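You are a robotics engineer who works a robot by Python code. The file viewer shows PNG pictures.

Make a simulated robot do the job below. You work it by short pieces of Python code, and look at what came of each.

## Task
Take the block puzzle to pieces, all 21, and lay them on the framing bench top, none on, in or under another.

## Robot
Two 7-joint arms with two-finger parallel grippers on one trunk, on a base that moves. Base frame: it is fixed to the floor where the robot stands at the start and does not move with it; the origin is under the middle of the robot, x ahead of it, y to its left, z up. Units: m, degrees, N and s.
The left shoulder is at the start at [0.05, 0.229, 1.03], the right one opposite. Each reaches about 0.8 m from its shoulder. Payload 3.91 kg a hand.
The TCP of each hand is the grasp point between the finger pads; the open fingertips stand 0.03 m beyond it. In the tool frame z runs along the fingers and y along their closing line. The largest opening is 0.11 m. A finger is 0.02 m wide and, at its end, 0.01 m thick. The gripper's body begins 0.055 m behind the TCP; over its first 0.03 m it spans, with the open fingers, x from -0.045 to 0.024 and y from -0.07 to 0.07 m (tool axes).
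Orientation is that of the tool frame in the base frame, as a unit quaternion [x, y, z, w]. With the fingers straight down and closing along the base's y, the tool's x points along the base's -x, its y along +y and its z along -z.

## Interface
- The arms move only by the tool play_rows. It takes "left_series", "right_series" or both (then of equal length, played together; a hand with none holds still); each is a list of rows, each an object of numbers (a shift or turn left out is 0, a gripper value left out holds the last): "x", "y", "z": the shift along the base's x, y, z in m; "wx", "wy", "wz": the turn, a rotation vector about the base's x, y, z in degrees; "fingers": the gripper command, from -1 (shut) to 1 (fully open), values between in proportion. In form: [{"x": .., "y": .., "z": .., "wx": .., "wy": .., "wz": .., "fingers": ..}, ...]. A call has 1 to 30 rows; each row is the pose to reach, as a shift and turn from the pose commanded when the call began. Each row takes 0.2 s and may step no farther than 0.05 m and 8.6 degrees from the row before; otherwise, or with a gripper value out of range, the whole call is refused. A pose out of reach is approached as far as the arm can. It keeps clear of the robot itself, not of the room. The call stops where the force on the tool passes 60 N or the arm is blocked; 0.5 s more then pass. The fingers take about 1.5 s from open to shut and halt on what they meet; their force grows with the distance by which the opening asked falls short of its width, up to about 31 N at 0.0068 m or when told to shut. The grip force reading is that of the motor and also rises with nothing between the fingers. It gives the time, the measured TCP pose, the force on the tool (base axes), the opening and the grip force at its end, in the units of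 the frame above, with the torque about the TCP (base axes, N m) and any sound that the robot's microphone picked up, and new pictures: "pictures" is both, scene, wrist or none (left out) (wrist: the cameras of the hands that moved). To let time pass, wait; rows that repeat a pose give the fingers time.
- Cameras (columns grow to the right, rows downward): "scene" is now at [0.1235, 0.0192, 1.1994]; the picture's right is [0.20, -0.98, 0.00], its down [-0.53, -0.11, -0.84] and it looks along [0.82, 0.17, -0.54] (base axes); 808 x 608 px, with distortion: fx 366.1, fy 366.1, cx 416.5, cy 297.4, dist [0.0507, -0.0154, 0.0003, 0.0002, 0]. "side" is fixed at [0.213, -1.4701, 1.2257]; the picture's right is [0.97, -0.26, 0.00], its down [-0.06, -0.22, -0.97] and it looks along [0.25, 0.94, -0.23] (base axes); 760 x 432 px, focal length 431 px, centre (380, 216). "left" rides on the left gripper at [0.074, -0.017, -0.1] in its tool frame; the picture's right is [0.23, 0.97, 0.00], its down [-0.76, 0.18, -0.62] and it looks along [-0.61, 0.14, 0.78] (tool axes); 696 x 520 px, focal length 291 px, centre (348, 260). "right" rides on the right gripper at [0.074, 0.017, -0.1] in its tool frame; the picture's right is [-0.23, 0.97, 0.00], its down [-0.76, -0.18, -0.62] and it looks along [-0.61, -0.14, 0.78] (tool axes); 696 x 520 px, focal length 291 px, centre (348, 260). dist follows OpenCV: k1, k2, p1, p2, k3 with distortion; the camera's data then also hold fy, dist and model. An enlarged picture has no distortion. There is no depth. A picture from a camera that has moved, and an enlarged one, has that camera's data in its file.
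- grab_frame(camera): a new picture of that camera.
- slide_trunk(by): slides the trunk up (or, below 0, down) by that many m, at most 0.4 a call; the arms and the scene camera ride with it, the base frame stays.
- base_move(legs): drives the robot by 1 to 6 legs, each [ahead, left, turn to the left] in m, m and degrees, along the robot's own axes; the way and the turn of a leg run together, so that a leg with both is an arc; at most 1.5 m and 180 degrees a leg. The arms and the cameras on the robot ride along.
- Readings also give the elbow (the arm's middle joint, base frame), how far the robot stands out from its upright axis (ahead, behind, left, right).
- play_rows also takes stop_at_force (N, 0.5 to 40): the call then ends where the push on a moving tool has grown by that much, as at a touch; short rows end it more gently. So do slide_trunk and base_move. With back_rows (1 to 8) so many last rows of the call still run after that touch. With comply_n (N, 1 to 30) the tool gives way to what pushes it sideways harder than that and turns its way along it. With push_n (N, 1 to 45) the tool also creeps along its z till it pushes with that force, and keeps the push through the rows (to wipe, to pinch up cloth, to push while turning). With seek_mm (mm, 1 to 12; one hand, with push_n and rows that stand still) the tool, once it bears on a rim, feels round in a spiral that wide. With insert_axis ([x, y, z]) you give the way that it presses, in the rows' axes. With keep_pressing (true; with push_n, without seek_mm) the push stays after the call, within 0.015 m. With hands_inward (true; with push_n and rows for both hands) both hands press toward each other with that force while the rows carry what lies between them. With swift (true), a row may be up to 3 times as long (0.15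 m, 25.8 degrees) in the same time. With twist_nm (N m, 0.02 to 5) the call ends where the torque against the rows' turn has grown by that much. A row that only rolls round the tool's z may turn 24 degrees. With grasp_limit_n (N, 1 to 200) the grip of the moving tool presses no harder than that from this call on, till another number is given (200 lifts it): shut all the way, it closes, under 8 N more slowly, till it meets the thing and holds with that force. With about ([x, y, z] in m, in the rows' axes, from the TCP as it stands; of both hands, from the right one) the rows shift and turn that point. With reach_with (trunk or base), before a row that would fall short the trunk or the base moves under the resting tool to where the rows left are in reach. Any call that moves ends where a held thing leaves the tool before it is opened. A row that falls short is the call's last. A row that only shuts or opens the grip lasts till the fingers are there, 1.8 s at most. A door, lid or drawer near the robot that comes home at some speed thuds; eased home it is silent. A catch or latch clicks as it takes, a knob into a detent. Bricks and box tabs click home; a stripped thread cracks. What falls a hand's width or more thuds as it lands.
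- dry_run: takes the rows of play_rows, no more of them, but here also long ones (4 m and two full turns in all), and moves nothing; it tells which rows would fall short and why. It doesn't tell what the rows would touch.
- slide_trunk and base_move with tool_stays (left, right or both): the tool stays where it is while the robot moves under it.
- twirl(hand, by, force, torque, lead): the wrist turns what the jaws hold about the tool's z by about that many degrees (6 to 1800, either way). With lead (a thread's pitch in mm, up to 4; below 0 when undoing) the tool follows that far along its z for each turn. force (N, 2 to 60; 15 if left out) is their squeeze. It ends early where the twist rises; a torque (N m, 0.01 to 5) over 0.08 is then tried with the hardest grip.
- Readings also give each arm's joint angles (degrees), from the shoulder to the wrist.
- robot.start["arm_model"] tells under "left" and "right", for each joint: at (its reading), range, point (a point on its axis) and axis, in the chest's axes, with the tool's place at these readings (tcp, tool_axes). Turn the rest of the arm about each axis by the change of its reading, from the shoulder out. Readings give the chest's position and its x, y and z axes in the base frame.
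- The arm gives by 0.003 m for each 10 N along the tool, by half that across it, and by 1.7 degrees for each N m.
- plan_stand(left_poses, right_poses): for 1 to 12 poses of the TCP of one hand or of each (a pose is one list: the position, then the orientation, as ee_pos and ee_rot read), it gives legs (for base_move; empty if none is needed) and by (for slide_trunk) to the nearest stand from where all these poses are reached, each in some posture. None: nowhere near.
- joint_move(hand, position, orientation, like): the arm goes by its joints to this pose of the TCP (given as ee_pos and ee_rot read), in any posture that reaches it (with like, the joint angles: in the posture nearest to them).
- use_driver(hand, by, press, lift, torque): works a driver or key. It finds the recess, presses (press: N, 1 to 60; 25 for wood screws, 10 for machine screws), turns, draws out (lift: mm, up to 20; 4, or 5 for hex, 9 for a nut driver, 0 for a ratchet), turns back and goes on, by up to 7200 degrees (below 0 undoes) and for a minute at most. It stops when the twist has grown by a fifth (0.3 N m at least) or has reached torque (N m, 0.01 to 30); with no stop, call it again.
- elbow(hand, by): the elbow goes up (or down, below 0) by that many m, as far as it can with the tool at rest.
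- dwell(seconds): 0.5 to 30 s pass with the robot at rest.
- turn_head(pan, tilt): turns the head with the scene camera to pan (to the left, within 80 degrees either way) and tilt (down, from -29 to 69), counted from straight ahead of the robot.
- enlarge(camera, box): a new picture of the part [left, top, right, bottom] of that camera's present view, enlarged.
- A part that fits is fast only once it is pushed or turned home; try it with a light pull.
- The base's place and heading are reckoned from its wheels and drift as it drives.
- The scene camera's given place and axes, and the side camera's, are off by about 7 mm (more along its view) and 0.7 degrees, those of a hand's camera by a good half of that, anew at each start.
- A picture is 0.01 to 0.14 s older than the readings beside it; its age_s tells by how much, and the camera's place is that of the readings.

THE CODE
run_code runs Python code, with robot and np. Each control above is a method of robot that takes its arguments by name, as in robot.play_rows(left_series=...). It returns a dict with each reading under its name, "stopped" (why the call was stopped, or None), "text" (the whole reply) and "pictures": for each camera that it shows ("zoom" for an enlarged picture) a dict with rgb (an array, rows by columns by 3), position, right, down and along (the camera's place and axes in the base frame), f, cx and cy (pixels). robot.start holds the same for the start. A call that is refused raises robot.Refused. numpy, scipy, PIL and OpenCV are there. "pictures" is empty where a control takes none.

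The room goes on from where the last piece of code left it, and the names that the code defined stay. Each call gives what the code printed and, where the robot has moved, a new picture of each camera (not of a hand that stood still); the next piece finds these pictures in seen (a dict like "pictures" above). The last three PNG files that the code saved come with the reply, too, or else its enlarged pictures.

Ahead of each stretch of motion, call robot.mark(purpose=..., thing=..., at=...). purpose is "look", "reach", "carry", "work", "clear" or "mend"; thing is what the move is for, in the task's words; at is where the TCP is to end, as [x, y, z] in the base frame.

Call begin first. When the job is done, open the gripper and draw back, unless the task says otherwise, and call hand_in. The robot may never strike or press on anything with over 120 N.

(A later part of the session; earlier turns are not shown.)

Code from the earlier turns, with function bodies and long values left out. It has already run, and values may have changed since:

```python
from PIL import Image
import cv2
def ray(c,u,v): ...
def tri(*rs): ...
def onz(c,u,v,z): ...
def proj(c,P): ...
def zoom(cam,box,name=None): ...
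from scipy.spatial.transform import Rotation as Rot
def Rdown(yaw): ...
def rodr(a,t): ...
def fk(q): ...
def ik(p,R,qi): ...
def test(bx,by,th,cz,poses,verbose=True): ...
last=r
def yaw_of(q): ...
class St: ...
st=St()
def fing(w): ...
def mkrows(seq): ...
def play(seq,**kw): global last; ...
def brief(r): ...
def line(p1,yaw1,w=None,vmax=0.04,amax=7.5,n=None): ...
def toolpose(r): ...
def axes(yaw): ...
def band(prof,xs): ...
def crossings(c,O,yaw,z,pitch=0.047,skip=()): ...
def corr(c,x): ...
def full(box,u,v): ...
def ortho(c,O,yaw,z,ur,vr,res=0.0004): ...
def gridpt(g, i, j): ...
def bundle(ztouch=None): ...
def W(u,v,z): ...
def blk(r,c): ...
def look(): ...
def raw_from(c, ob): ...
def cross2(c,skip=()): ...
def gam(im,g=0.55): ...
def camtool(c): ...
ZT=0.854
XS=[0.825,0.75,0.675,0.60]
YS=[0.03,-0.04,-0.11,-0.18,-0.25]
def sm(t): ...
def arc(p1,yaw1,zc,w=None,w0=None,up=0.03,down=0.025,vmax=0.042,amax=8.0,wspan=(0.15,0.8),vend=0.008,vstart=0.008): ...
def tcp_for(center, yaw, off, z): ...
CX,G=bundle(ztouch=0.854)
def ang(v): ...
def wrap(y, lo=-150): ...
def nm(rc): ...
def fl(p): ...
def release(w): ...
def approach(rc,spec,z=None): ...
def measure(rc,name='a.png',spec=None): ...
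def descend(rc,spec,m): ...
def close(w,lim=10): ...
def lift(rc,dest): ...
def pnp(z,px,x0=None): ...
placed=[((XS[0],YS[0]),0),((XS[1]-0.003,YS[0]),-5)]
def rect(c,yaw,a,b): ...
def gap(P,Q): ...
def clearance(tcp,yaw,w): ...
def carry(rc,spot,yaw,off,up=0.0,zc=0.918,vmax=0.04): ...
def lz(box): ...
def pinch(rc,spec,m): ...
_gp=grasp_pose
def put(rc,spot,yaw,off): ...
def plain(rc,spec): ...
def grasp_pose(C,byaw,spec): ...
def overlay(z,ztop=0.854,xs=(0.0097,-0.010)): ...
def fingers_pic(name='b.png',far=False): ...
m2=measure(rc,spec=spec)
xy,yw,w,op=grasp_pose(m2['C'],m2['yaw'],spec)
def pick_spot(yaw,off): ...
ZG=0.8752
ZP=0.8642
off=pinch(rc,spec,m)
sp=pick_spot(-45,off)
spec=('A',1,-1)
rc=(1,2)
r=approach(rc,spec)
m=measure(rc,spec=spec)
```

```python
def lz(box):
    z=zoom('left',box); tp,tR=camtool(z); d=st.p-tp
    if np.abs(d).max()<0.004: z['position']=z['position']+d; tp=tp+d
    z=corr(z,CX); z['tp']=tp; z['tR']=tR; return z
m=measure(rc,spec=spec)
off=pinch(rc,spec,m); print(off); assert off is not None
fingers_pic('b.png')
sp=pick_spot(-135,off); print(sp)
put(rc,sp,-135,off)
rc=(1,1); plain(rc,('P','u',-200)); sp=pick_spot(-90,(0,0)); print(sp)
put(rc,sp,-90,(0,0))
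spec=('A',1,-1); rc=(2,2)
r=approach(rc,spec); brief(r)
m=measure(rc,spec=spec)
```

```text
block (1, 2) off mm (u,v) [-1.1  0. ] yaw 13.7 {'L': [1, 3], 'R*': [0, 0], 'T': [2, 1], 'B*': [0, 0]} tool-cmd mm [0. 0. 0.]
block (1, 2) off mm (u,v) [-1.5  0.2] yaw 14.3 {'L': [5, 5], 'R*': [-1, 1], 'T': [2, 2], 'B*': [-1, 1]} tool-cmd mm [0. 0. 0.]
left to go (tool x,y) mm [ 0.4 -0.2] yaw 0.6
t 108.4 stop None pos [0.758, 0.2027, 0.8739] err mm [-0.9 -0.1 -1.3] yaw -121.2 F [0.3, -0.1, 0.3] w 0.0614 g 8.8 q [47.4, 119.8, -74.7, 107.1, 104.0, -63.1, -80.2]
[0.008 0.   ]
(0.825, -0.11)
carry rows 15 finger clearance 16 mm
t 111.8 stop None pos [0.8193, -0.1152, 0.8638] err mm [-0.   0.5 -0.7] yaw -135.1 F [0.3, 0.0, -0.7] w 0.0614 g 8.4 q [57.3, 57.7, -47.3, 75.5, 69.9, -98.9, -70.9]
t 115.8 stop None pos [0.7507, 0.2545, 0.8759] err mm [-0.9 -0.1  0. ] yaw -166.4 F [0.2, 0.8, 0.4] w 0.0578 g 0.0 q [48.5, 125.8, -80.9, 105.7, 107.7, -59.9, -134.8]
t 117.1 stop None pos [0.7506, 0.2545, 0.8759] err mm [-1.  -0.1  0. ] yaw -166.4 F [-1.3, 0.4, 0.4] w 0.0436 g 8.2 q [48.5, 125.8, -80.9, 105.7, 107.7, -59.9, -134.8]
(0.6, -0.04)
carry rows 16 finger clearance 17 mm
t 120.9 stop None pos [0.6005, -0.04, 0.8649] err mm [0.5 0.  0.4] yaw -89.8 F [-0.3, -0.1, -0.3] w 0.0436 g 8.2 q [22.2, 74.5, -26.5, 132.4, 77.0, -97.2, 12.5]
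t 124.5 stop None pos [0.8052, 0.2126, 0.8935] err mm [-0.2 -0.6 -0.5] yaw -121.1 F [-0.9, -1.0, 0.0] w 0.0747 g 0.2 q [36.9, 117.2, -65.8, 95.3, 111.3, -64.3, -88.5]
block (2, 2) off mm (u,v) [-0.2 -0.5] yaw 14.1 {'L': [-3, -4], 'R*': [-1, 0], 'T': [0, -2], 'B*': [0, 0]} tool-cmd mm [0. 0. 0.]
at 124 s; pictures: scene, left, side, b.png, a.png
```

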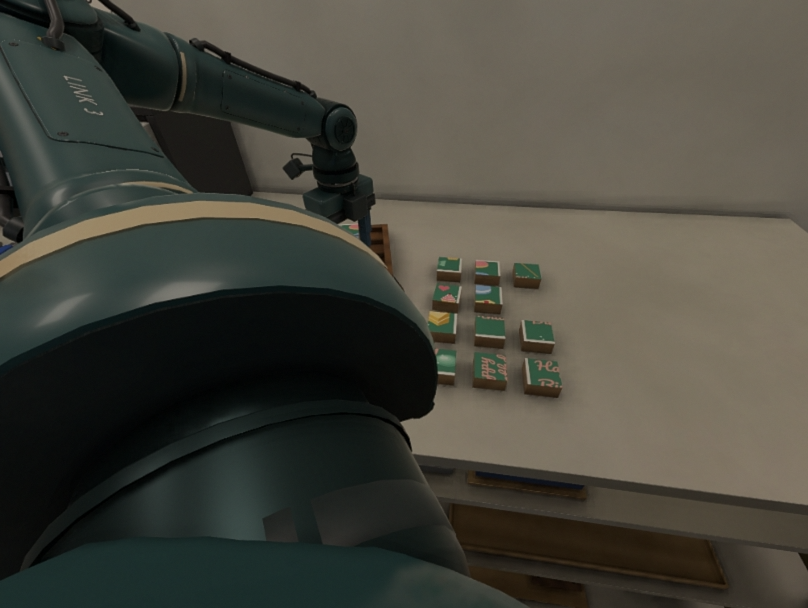

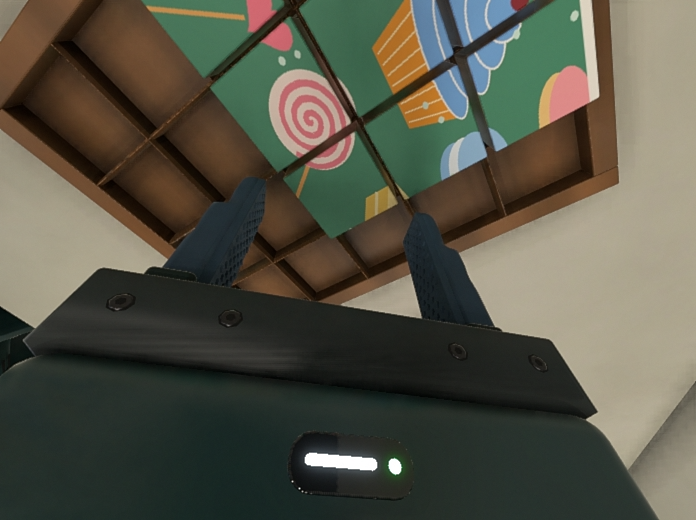

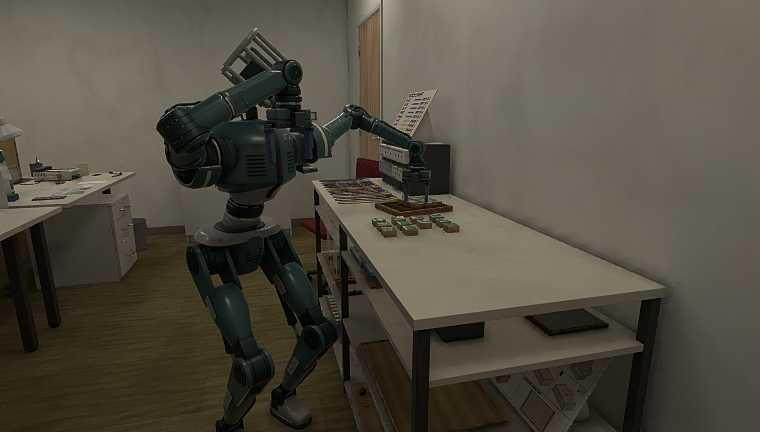

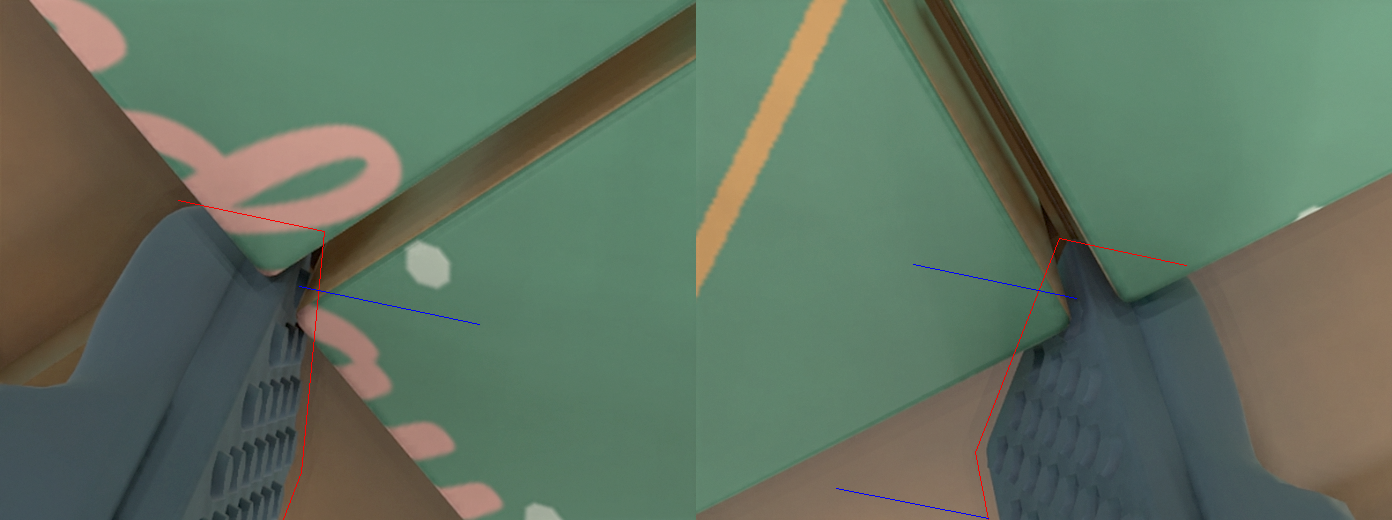

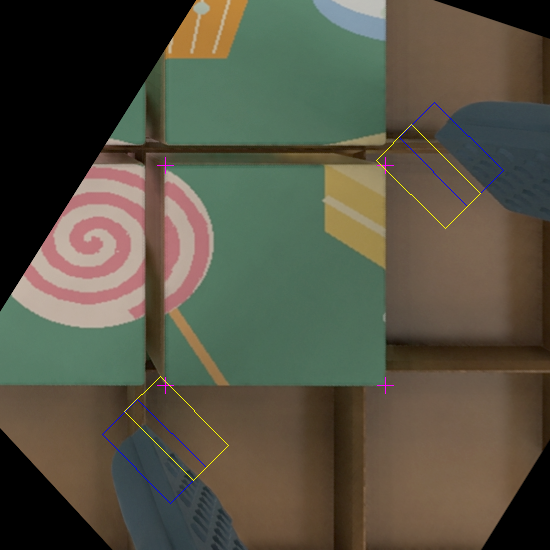

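```python
off=pinch(rc,spec,m); print(off); assert off is not None
fingers_pic('b.png')
sp=pick_spot(-135,off); print(sp)
put(rc,sp,-135,off)
spec=('A',1,1); rc=(4,2)
r=approach(rc,spec); brief(r)
m=measure(rc,spec=spec)
```

```text
block (2, 2) off mm (u,v) [-0.3 -0.5] yaw 14.0 {'L': [1, -1], 'R*': [0, 0], 'T': [2, 0], 'B*': [0, 0]} tool-cmd mm [0. 0. 0.]
left to go (tool x,y) mm [ 0.1 -0.1] yaw 0.2
t 127.3 stop None pos [0.8049, 0.2123, 0.8753] err mm [-0.  -1.   0.1] yaw -120.6 F [-0.6, 0.5, 0.0] w 0.0614 g 7.9 q [36.4, 115.7, -67.7, 95.2, 110.4, -61.7, -87.5]
[0.0078 0.    ]
(0.75, -0.11)
carry rows 15 finger clearance 9 mm
t 130.7 stop None pos [0.744, -0.1148, 0.8641] err mm [-0.5  0.7 -0.4] yaw -135.0 F [0.3, -0.1, -0.5] w 0.0614 g 8.8 q [48.6, 60.7, -42.1, 94.4, 71.9, -101.2, -56.8]
t 135.2 stop None pos [0.9086, 0.2385, 0.8926] err mm [ 0.1 -0.4 -1.4] yaw -30.9 F [0.3, 0.4, 0.6] w 0.0744 g 0.0 q [30.5, 99.2, -48.3, 60.2, 106.2, -79.3, -13.8]
block (4, 2) off mm (u,v) [-0.4 -0.6] yaw 13.7 {'L': [0, 0], 'R*': [0, 0], 'T*': [0, 0], 'B': [0, -1]} tool-cmd mm [0. 0. 0.]
at 135 s; pictures: scene, left, side, b.png, a.png
```

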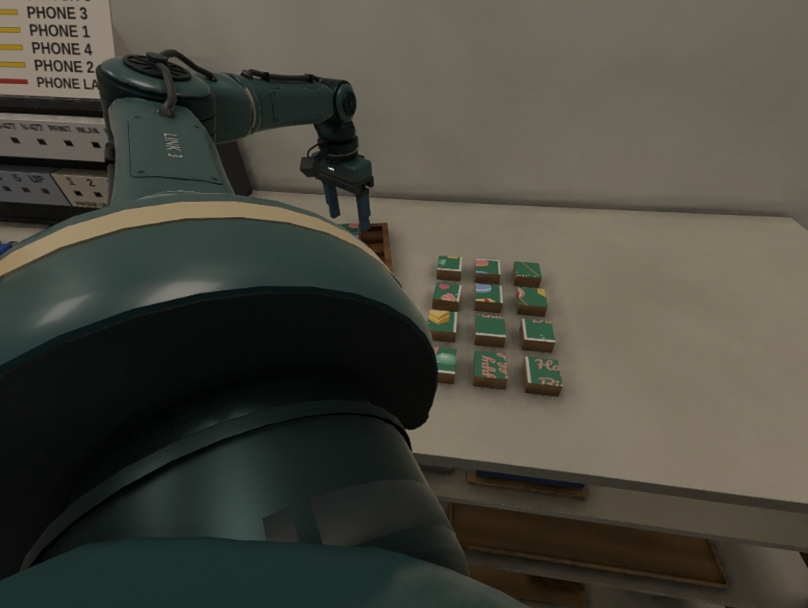

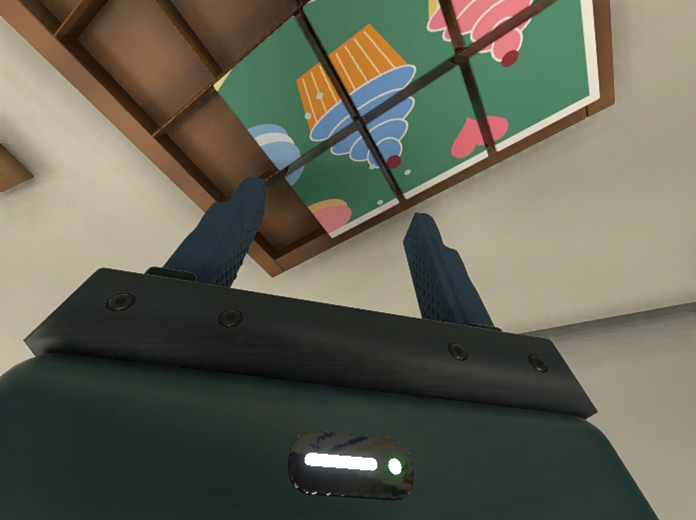

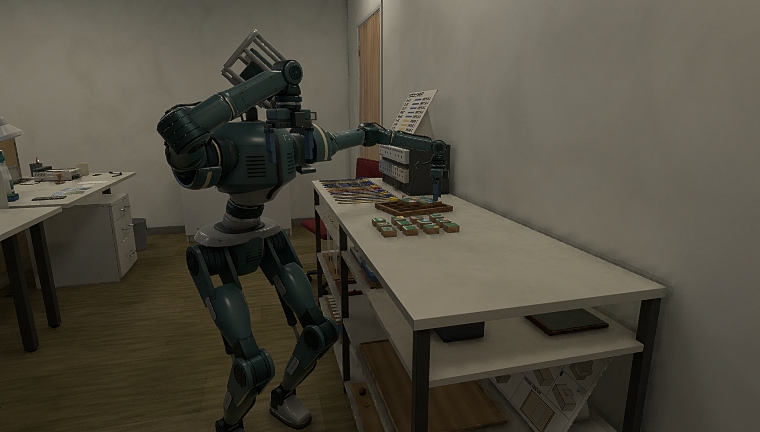

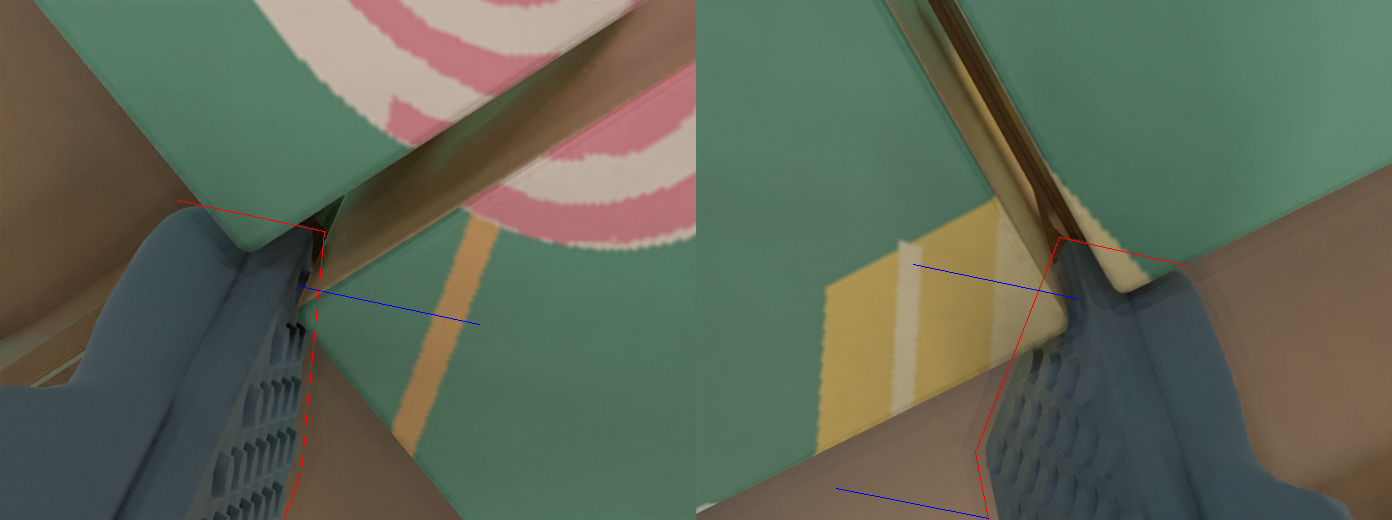

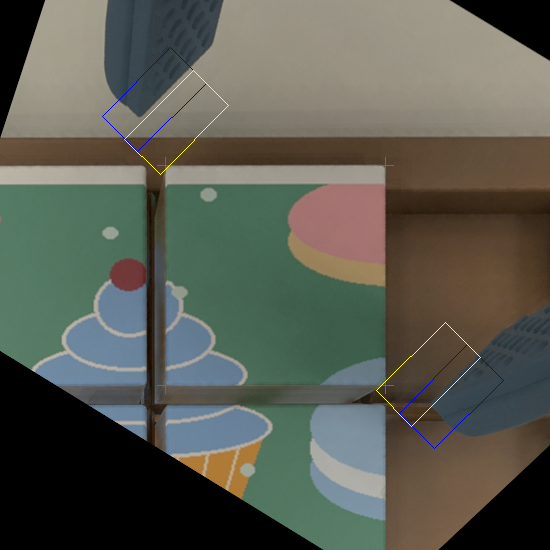

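```python
off=pinch(rc,spec,m); print(off); assert off is not None
fingers_pic('b.png')
sp=pick_spot(-45,off); print(sp)
put(rc,sp,-45,off)
rc=(3,2); plain(rc,('P','v')); sp=pick_spot(-90,(0,0)); print(sp)
put(rc,sp,-90,(0,0))
spec=('A',1,-1); rc=(2,1)
r=approach(rc,spec); brief(r)
m=measure(rc,spec=spec)
```

```text
block (4, 2) off mm (u,v) [-1.4 -0.2] yaw 14.0 {'L': [1, 1], 'R*': [0, 0], 'T*': [0, 0], 'B': [-2, -2]} tool-cmd mm [0. 0. 0.]
left to go (tool x,y) mm [0.4 0.9] yaw 0.5
t 137.8 stop None pos [0.9079, 0.2379, 0.8744] err mm [ 0.  -1.3 -0.8] yaw -31.4 F [0.5, -0.6, 0.0] w 0.0615 g 8.6 q [29.9, 98.5, -50.8, 60.4, 107.3, -76.3, -14.4]
[0.0081 0.    ]
(0.825, -0.18)
carry rows 18 finger clearance 16 mm
t 141.9 stop None pos [0.8306, -0.186, 0.8642] err mm [-0.1 -0.3 -0.3] yaw -44.8 F [-0.3, 1.0, -0.5] w 0.0615 g 7.5 q [62.9, 41.3, -41.8, 57.4, 57.0, -101.9, 13.5]
t 146.3 stop None pos [0.8562, 0.2315, 0.8763] err mm [0.5 0.2 0.4] yaw -76.0 F [0.4, -0.4, 0.0] w 0.0599 g 0.0 q [33.8, 109.0, -62.9, 79.3, 112.1, -67.4, -51.5]
t 147.9 stop None pos [0.8559, 0.2312, 0.8763] err mm [ 0.2 -0.1  0.4] yaw -76.0 F [0.6, -0.4, -0.1] w 0.0435 g 8.9 q [33.8, 109.0, -62.9, 79.3, 112.1, -67.5, -51.5]
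(0.75, -0.18)
carry rows 17 finger clearance 17 mm
t 151.6 stop None pos [0.749, -0.1798, 0.8641] err mm [-1.   0.2 -0.4] yaw -89.8 F [-0.3, 0.5, -0.7] w 0.0435 g 8.3 q [58.1, 49.8, -48.9, 82.4, 68.1, -101.8, -12.6]
t 155.7 stop None pos [0.7949, 0.2607, 0.8942] err mm [1.  1.2 0.2] yaw -120.9 F [0.1, 0.2, 0.0] w 0.0745 g 0.0 q [48.9, 120.9, -76.1, 94.8, 109.8, -66.9, -94.2]
block (2, 1) off mm (u,v) [-1.  -0.3] yaw 10.5 {'L': [-10, -4], 'R*': [7, -9], 'T': [10, -3], 'B*': [8, -5]} tool-cmd mm [0. 0. 0.]
at 156 s; pictures: scene, left, side, b.png, a.png
```

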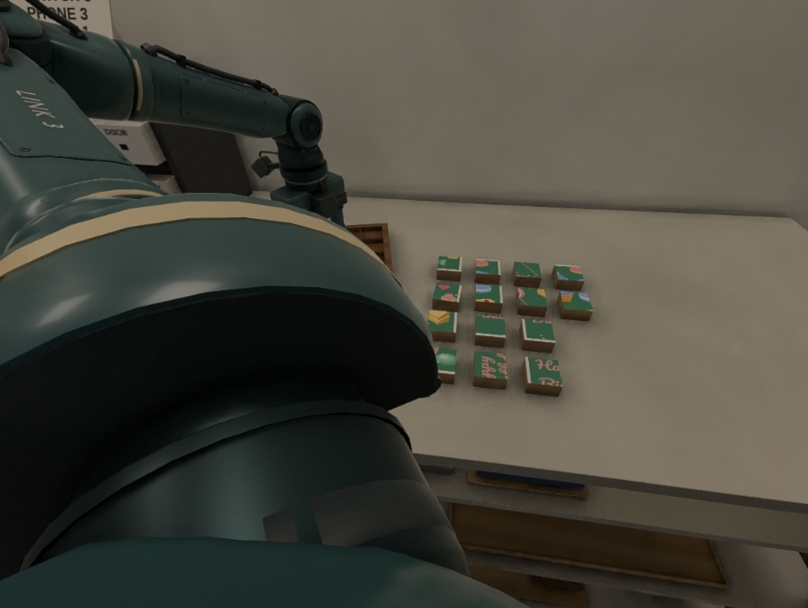

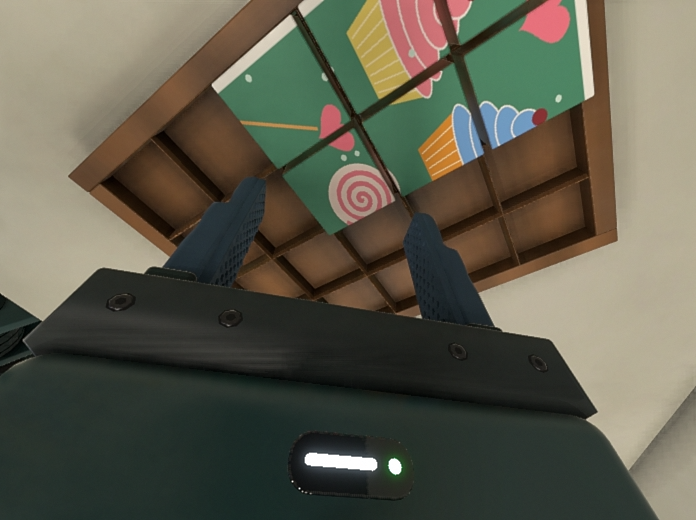

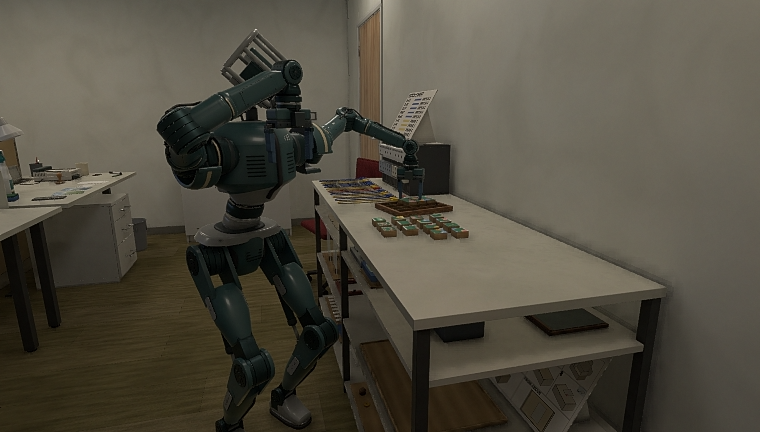

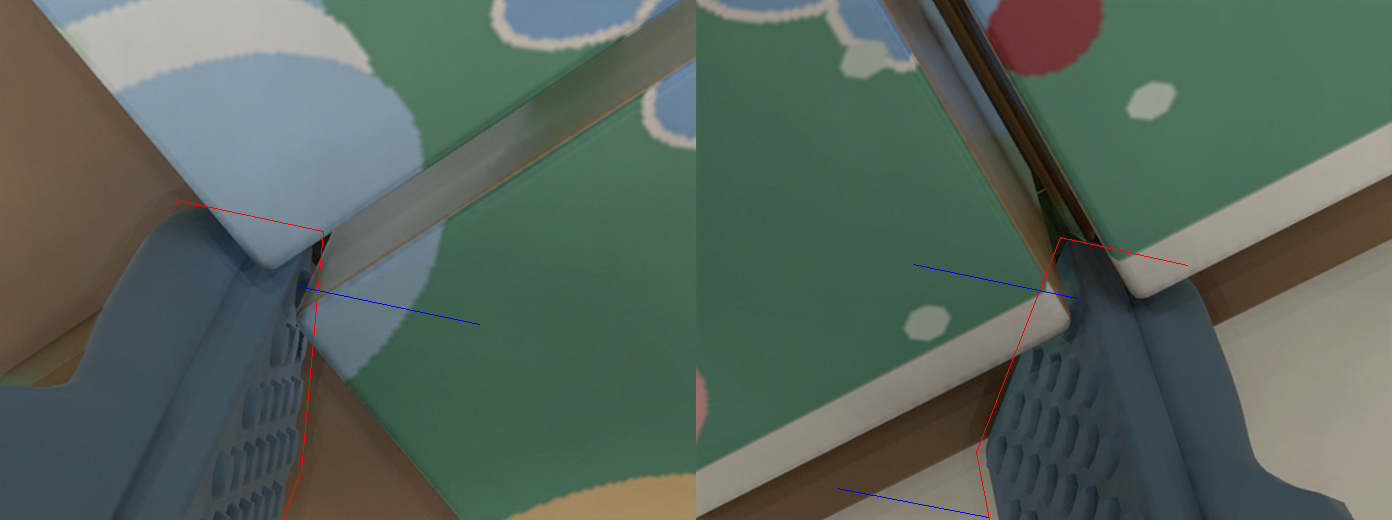

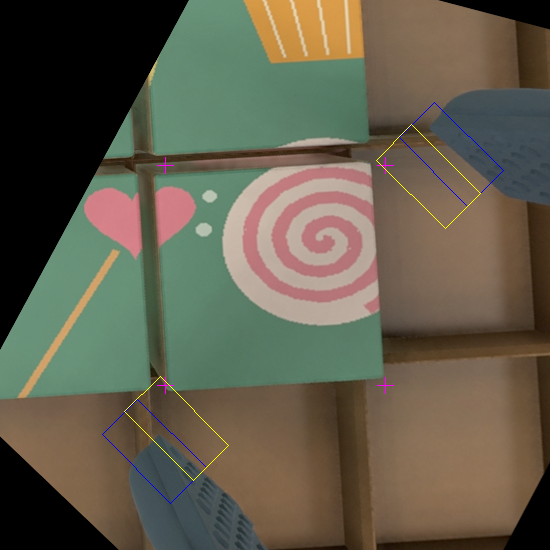

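```python
def measure(rc,name='a.png',spec=None,init=(0,0)):
    C=W(*blk(*rc),ZT); full=look(); q=proj(corr(full,CX),C)[0]
    z=lz([max(0,int(q[0]-120)),max(0,int(q[1]-90)),int(q[0]+120),int(q[1]+90)])
    res=0.0001; byaw=G[3]; U,V=axes(byaw); Cc=C+init[0]*U+init[1]*V
    for it,rad in enumerate((26,14,8)):
        U,V=axes(byaw); cu=(z['position']-Cc)@U; cv_=(z['position']-Cc)@V
        use={'L':cu>-0.024,'R':cu<0.024,'B':cv_>-0.024,'T':cv_<0.024}
        im=ortho(z,Cc[:2],byaw,ZT,(-0.034,0.034),(-0.034,0.034),res); f=cv2.GaussianBlur(im.astype(np.float32),(0,0),1.5)
        gx=cv2.Sobel(f,cv2.CV_32F,1,0); gy=cv2.Sobel(f,cv2.CV_32F,0,1); e={}
        for k,g,c0,sg in (('L',gx,120,1),('R',gx,560,-1),('T',gy.transpose(1,0,2),120,1),('B',gy.transpose(1,0,2),560,-1)):
            o=[]
            for a,b in (((150,530),(150,530)) if it==0 else ((150,290),(390,530))):
                s_=g[a:b,c0-rad:c0+rad+1]; pr=np.median(sg*(s_[...,1]+s_[...,2]*0.5-s_[...,0]*0.4),0)
                o.append(int(np.argmax(pr)-rad))
            e[k]=o
        du=np.mean([e[k] for k in 'LR' if use[k]])*res; dv=-np.mean([e[k] for k in 'TB' if use[k]])*res
        rots=[(e[k][1]-e[k][0])/240*(1 if k in 'LR' else -1) for k in 'LRTB' if use[k]]
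        Cc=Cc+du*U+dv*V; byaw+=np.degrees(np.mean(rots))
    im=gam(ortho(z,Cc[:2],byaw,ZT,(-0.055,0.055),(-0.055,0.055),0.0002),0.7).copy()
    for a in (165,385):
        for b in (165,385): cv2.drawMarker(im,(a,b),(255,0,255),cv2.MARKER_CROSS,16,1)
    U,V=axes(byaw)
    if spec:
        xy,yw,w,op=grasp_pose(Cc,byaw,spec); M=Rdown(yw).as_matrix()
        for ww,col in ((op,(0,0,255)),(w,(255,255,0))):
            for sy in (-1,1):
                c=np.array([[0.0097,sy*ww/2,0],[0.0097,sy*(ww/2+0.01),0],[-0.0097,sy*(ww/2+0.01),0],[-0.0097,sy*ww/2,0]])@M.T+np.r_[xy,ZT]-Cc
                cv2.polylines(im,[np.stack([275+c@U/0.0002,275-c@V/0.0002],1).round().astype(np.int32)],True,col,1)
    if name: Image.fromarray(im).save(name)
    print('block',rc,'off mm (u,v)',np.round([(Cc-C)@U*1000,(Cc-C)@V*1000],1),'yaw %.1f'%byaw,{k+('*' if use[k] else ''):v for k,v in e.items()})
    assert abs(byaw-G[3])<1.5 and max(abs(x) for k in e if use[k] for x in e[k])<=3, 'measure'
    return dict(C=Cc,yaw=byaw,tp=z['tp'],tyaw=yaw_of(Rot.from_matrix(z['tR']).as_quat()),C0=C,im=im)
U,V=axes(G[3]); G[:2]+=(-0.001*U)[:2]
m=measure(rc,spec=spec,init=(-0.001,0))
```

```text
block (2, 1) off mm (u,v) [-1.7 -0.1] yaw 14.0 {'L': [6, 8], 'R*': [0, 0], 'T': [7, 6], 'B*': [-1, 0]}
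at 156 s; pictures: a.png
```

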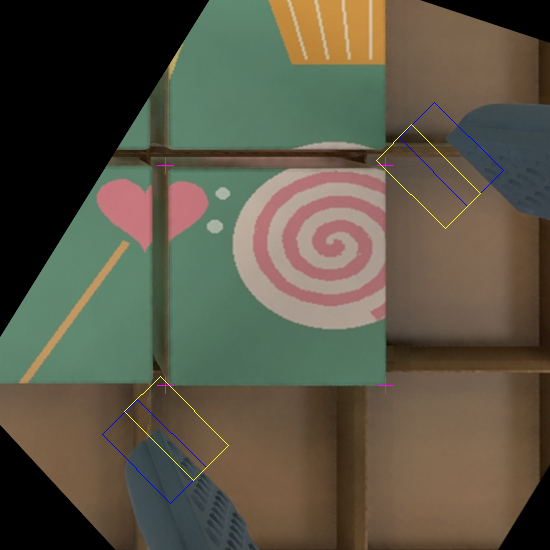

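```python
_lz=lz; zfix=[0.0]
def lz(box):
    z=_lz(box); z['position']=z['position']+[0,0,zfix[0]]; z['tp']=z['tp']+[0,0,zfix[0]]; return z
import io,contextlib,re,ast
_measure=measure
def measure(rc,name='a.png',spec=None,init=(0,0)):
    zfix[0]=0.0; buf=io.StringIO()
    try:
        with contextlib.redirect_stdout(buf): m=_measure(rc,name,spec,init)
    finally: print(buf.getvalue().strip())
    e=ast.literal_eval(buf.getvalue()[buf.getvalue().index('{'):].strip())
    s=[np.mean(v)*(1 if k in 'LT' else -1) for k,v in e.items() if '*' not in k]
    if len(s)==2 and abs(s[0]-s[1])<=3.5 and abs(np.mean(s))>2.5:
        H=m['tp'][2]+0.103-ZT; zfix[0]=0.8*H*np.mean(s)*0.1/44; print('z fix mm %.1f'%(zfix[0]*1000))
        m=_measure(rc,name,spec,init)
    m['dz']=zfix[0]; return m
m=measure(rc,spec=spec,init=(-0.001,0))
print(last['left_ee_pos'],last['left_ee_rot'],st.p)
off=pinch(rc,spec,m); print(off); assert off is not None
fingers_pic('b.png')
```

```text
block (2, 1) off mm (u,v) [-1.7 -0.1] yaw 14.0 {'L': [5, 8], 'R*': [0, 0], 'T': [7, 6], 'B*': [-1, 0]}
z fix mm 1.7
block (2, 1) off mm (u,v) [-0.8 -0.8] yaw 14.1 {'L': [0, 3], 'R*': [0, 0], 'T': [2, 1], 'B*': [0, 0]}
[0.7949, 0.2607, 0.8942] [0.87, 0.493, -0.003, 0.001] [0.7939 0.2595 0.894 ]
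block (2, 1) off mm (u,v) [ 0.6 -1.3] yaw 14.0 {'L': [-3, 2], 'R*': [-1, 0], 'T': [0, -1], 'B*': [0, 1]}
left to go (tool x,y) mm [-1.3  0.6] yaw -0.1
t 158.7 stop None pos [0.7913, 0.2597, 0.8751] err mm [-1.3  0.1 -0.1] yaw -120.9 F [-0.3, 0.0, -0.5] w 0.0615 g 8.7 q [48.8, 119.7, -79.0, 95.0, 109.0, -63.7, -93.7]
[0.0076 0.    ]
at 159 s; pictures: scene, left, side, a.png, b.png
```

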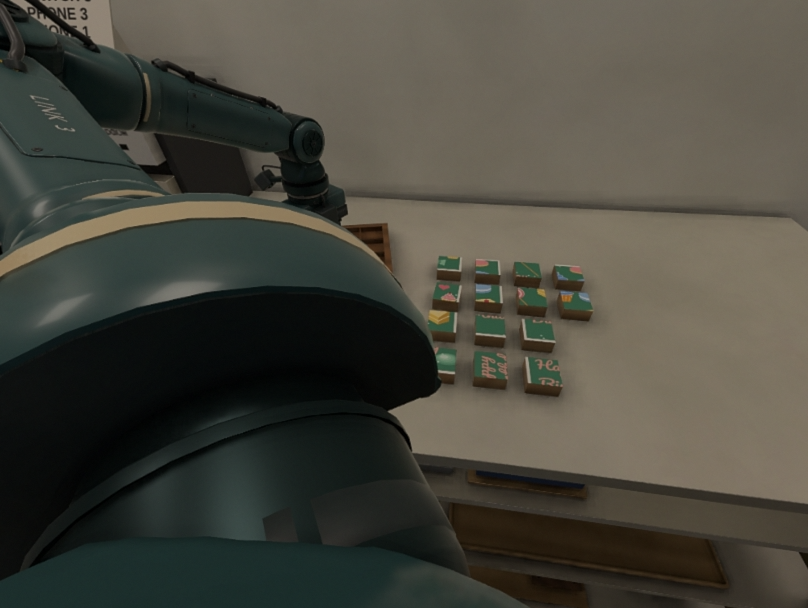

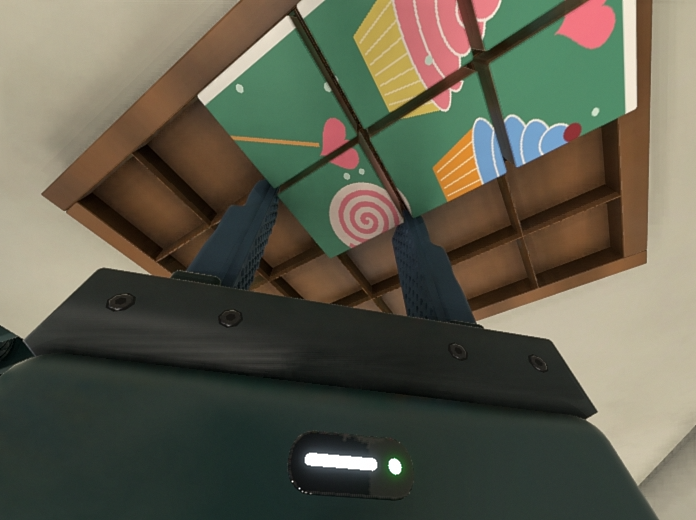

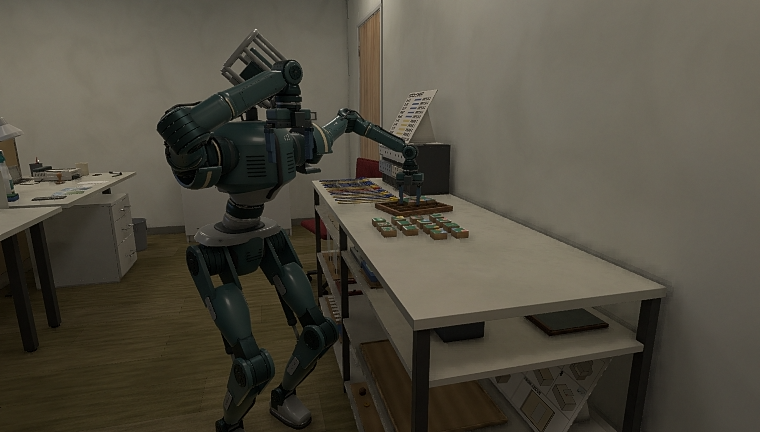

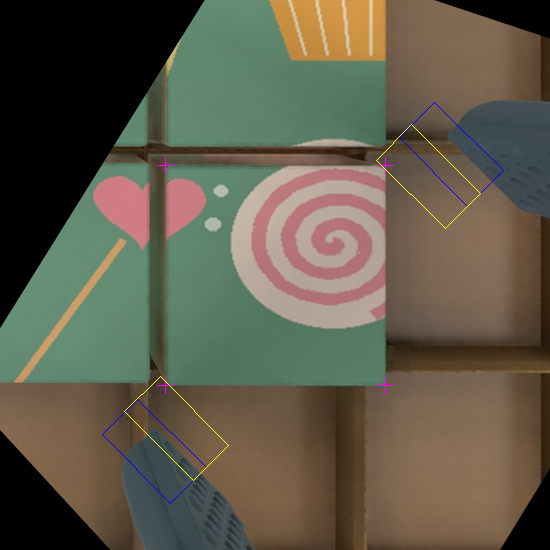

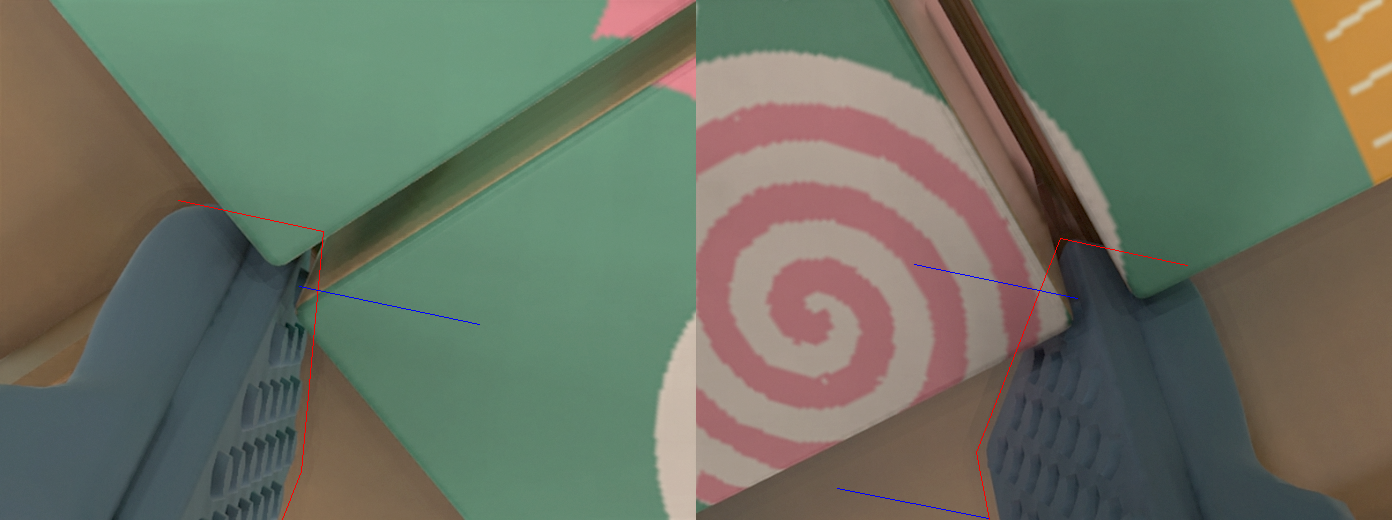

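```python
sp=pick_spot(-135,off); print(sp)
put(rc,sp,-135,off)
spec=('A',1,1); rc=(4,1)
r=approach(rc,spec); brief(r)
m=measure(rc,spec=spec)
```

```text
(0.675, -0.18)
carry rows 18 finger clearance 16 mm
t 162.6 stop None pos [0.67, -0.1868, 0.8637] err mm [ 0.4 -1.4 -0.8] yaw -135.1 F [0.6, -0.4, 0.3] w 0.0615 g 8.4 q [59.2, 51.5, -56.5, 98.0, 72.5, -100.5, -41.3]
t 167.2 stop None pos [0.8972, 0.2868, 0.8931] err mm [ 0.4  0.6 -0.9] yaw -31.1 F [0.0, -0.2, -0.3] w 0.0744 g 0.1 q [43.7, 103.5, -65.1, 60.8, 108.9, -77.2, -19.3]
block (4, 1) off mm (u,v) [0.3 0.4] yaw 14.3 {'L': [0, 2], 'R*': [0, 0], 'T*': [0, 0], 'B': [2, 1]}
at 167 s; pictures: scene, left, side, a.png
```

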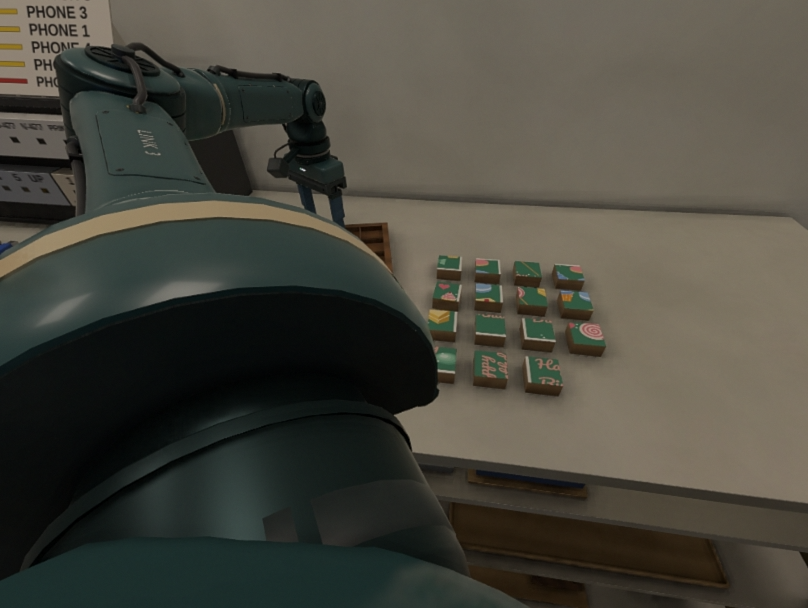

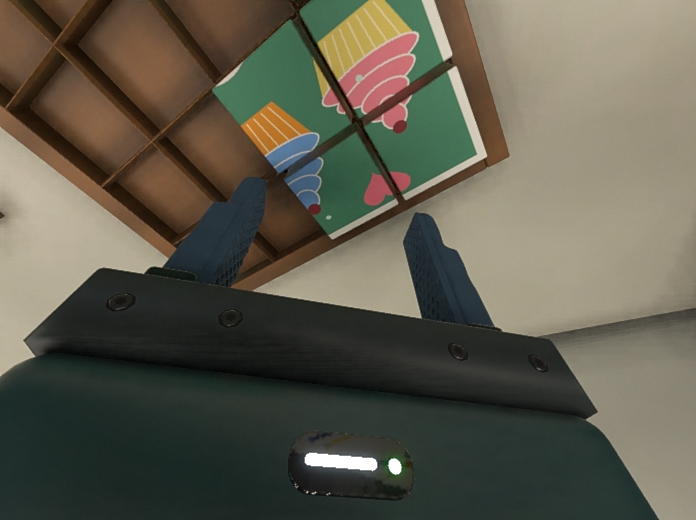

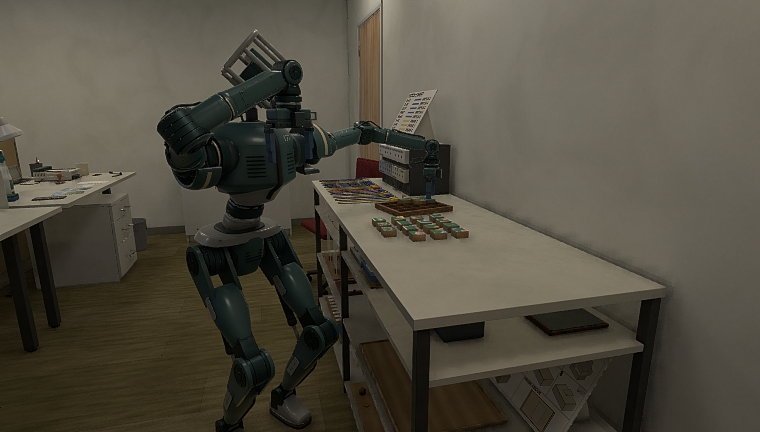

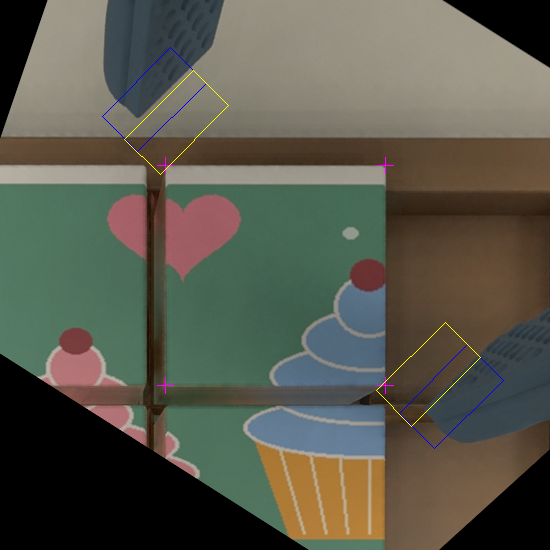

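```python
off=pinch(rc,spec,m); print(off); assert off is not None
fingers_pic('b.png')
sp=(XS[3],YS[3])
put(rc,sp,-45,off)
zfix[0]=0
chk=[(np.r_[XS[0],YS[4],0.91],-90,None),(np.r_[XS[0],YS[4],ZP],-90,None),(np.r_[W(*blk(2,0),ZG)],14,None),(np.r_[XS[1],YS[4],ZP],0,None),(np.r_[W(*blk(4,0),ZG)],14,None),(np.r_[XS[3],YS[4],ZP],0,None)]
print(robot.dry_run(left_series=mkrows(chk))['text'])
rc=(3,1); plain(rc,('P','v'))
```

```text
block (4, 1) off mm (u,v) [0.9 0.4] yaw 14.0 {'L': [-1, 0], 'R*': [1, 0], 'T*': [0, 0], 'B': [1, 0]}
left to go (tool x,y) mm [-0.5 -0.6] yaw -0.4
t 169.9 stop None pos [0.8956, 0.2856, 0.875] err mm [-1.6 -0.5 -0.2] yaw -30.6 F [-0.7, -0.3, 0.5] w 0.0615 g 8.4 q [43.3, 102.5, -67.8, 60.5, 110.0, -74.2, -19.0]
[0.0072 0.    ]
carry rows 21 finger clearance 9 mm
t 174.6 stop None pos [0.6061, -0.1854, 0.8639] err mm [ 1.  -0.3 -0.6] yaw -44.8 F [-0.1, 0.5, 0.2] w 0.0615 g 8.3 q [59.6, 50.5, -60.0, 108.6, 74.0, -100.8, 61.1]
every row is in reach
t 179.4 stop None pos [0.8437, 0.2778, 0.875] err mm [-0.2 -0.8 -0.9] yaw -76.2 F [-0.3, -0.8, 0.0] w 0.058 g 0.0 q [55.2, 111.4, -80.0, 78.8, 107.5, -70.8, -56.4]
t 180.7 stop None pos [0.8434, 0.2786, 0.8765] err mm [-0.5  0.   0.6] yaw -76.2 F [-1.2, 0.0, 0.4] w 0.0434 g 8.5 q [55.2, 111.5, -79.9, 78.9, 107.4, -70.9, -56.4]
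at 181 s; pictures: scene, left, side, b.png
```

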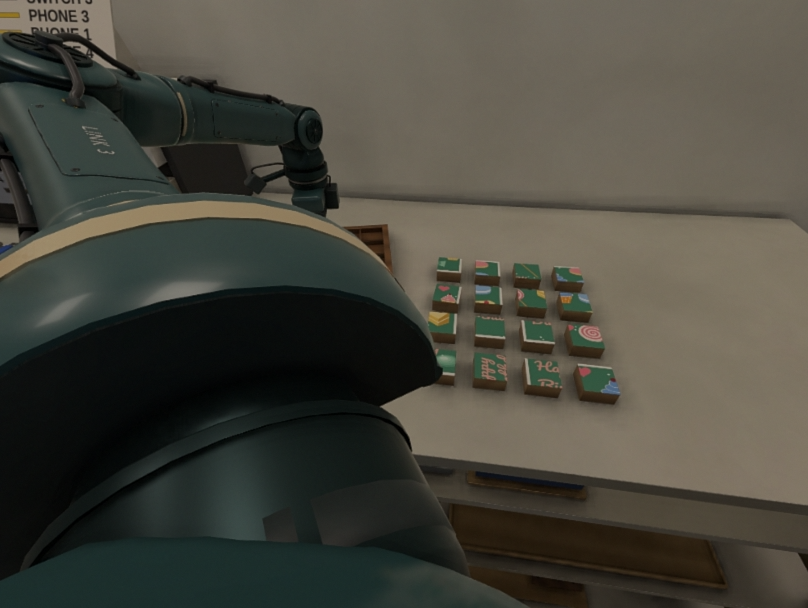

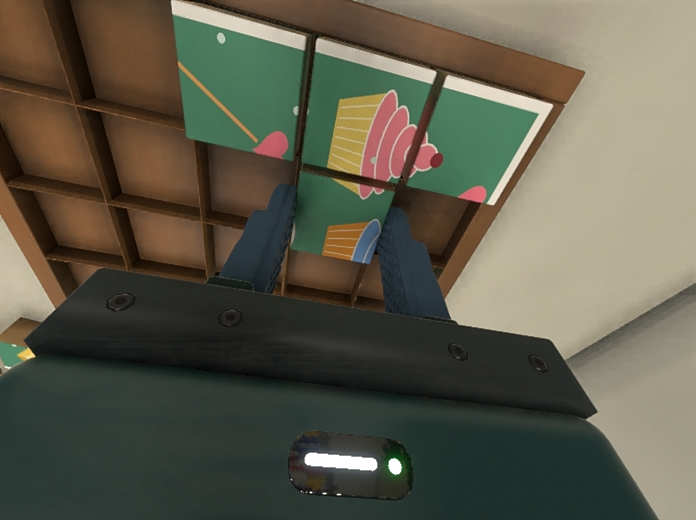

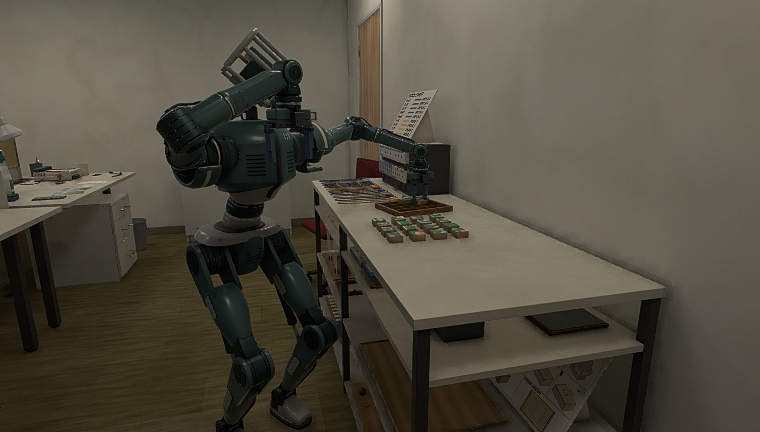

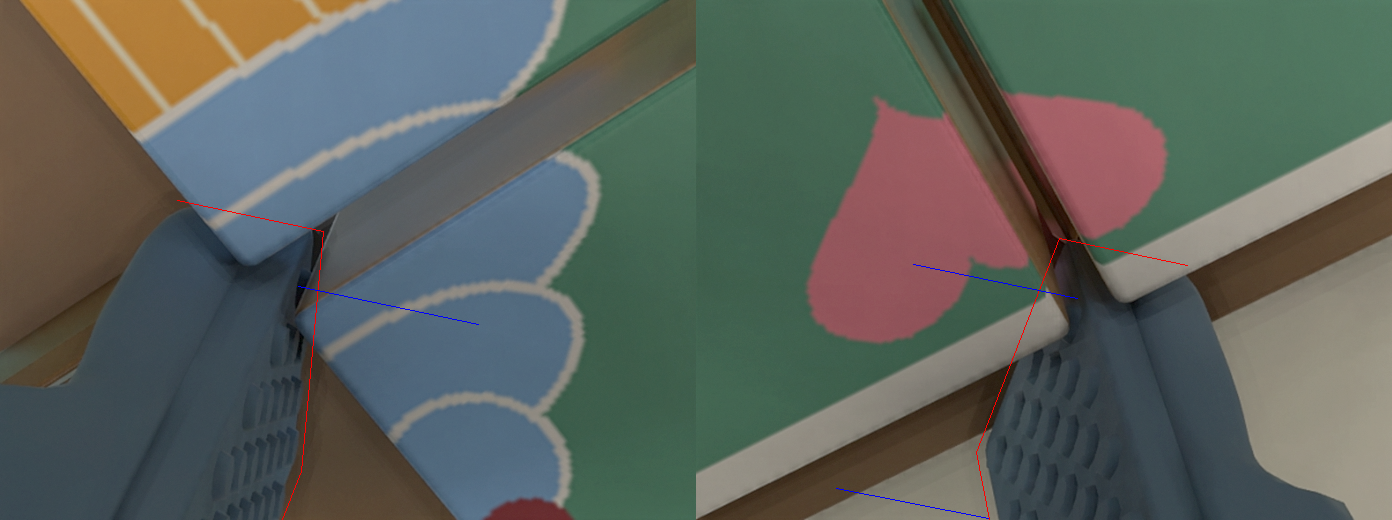

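```python
put(rc,(XS[0],YS[4]),0,(0,0))
rc=(2,0); plain(rc,('P','u'))
put(rc,(XS[1],YS[4]),0,(0,0))
rc=(3,0); plain(rc,('P','u'))
```

```text
carry rows 20 finger clearance 12 mm
t 185.0 stop None pos [0.8258, -0.2507, 0.8642] err mm [ 0.8 -0.7 -0.3] yaw -0.1 F [0.6, -0.6, -0.2] w 0.0434 g 8.0 q [73.9, 31.3, -55.3, 40.2, 61.1, -95.3, 57.5]
t 190.3 stop None pos [0.7855, 0.314, 0.8755] err mm [-0.6  0.6 -0.4] yaw 13.9 F [-0.7, 0.8, -0.2] w 0.0588 g 0.0 q [53.5, 123.3, -86.2, 91.4, 111.0, -63.1, 31.9]
t 191.6 stop None pos [0.7852, 0.3138, 0.8755] err mm [-0.9  0.4 -0.4] yaw 13.9 F [0.1, -0.4, -0.1] w 0.0434 g 8.0 q [53.5, 123.3, -86.2, 91.5, 111.0, -63.1, 32.0]
carry rows 21 finger clearance 12 mm
t 196.2 stop None pos [0.75, -0.2495, 0.8648] err mm [0.  0.5 0.3] yaw -0.2 F [0.7, 0.0, 0.0] w 0.0434 g 8.1 q [67.2, 38.1, -56.1, 66.8, 65.8, -99.7, 75.3]
t 201.2 stop None pos [0.8331, 0.325, 0.8751] err mm [ 0.7  0.1 -0.8] yaw 13.8 F [0.4, 0.5, -0.1] w 0.0583 g 0.1 q [51.4, 115.8, -83.1, 77.3, 113.5, -66.9, 25.8]
t 202.8 stop None pos [0.833, 0.3251, 0.8751] err mm [ 0.6  0.2 -0.8] yaw 13.8 F [0.0, 0.6, -0.1] w 0.0432 g 9.3 q [51.4, 115.8, -83.2, 77.3, 113.5, -66.9, 25.8]
at 203 s; pictures: scene, left, side
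```

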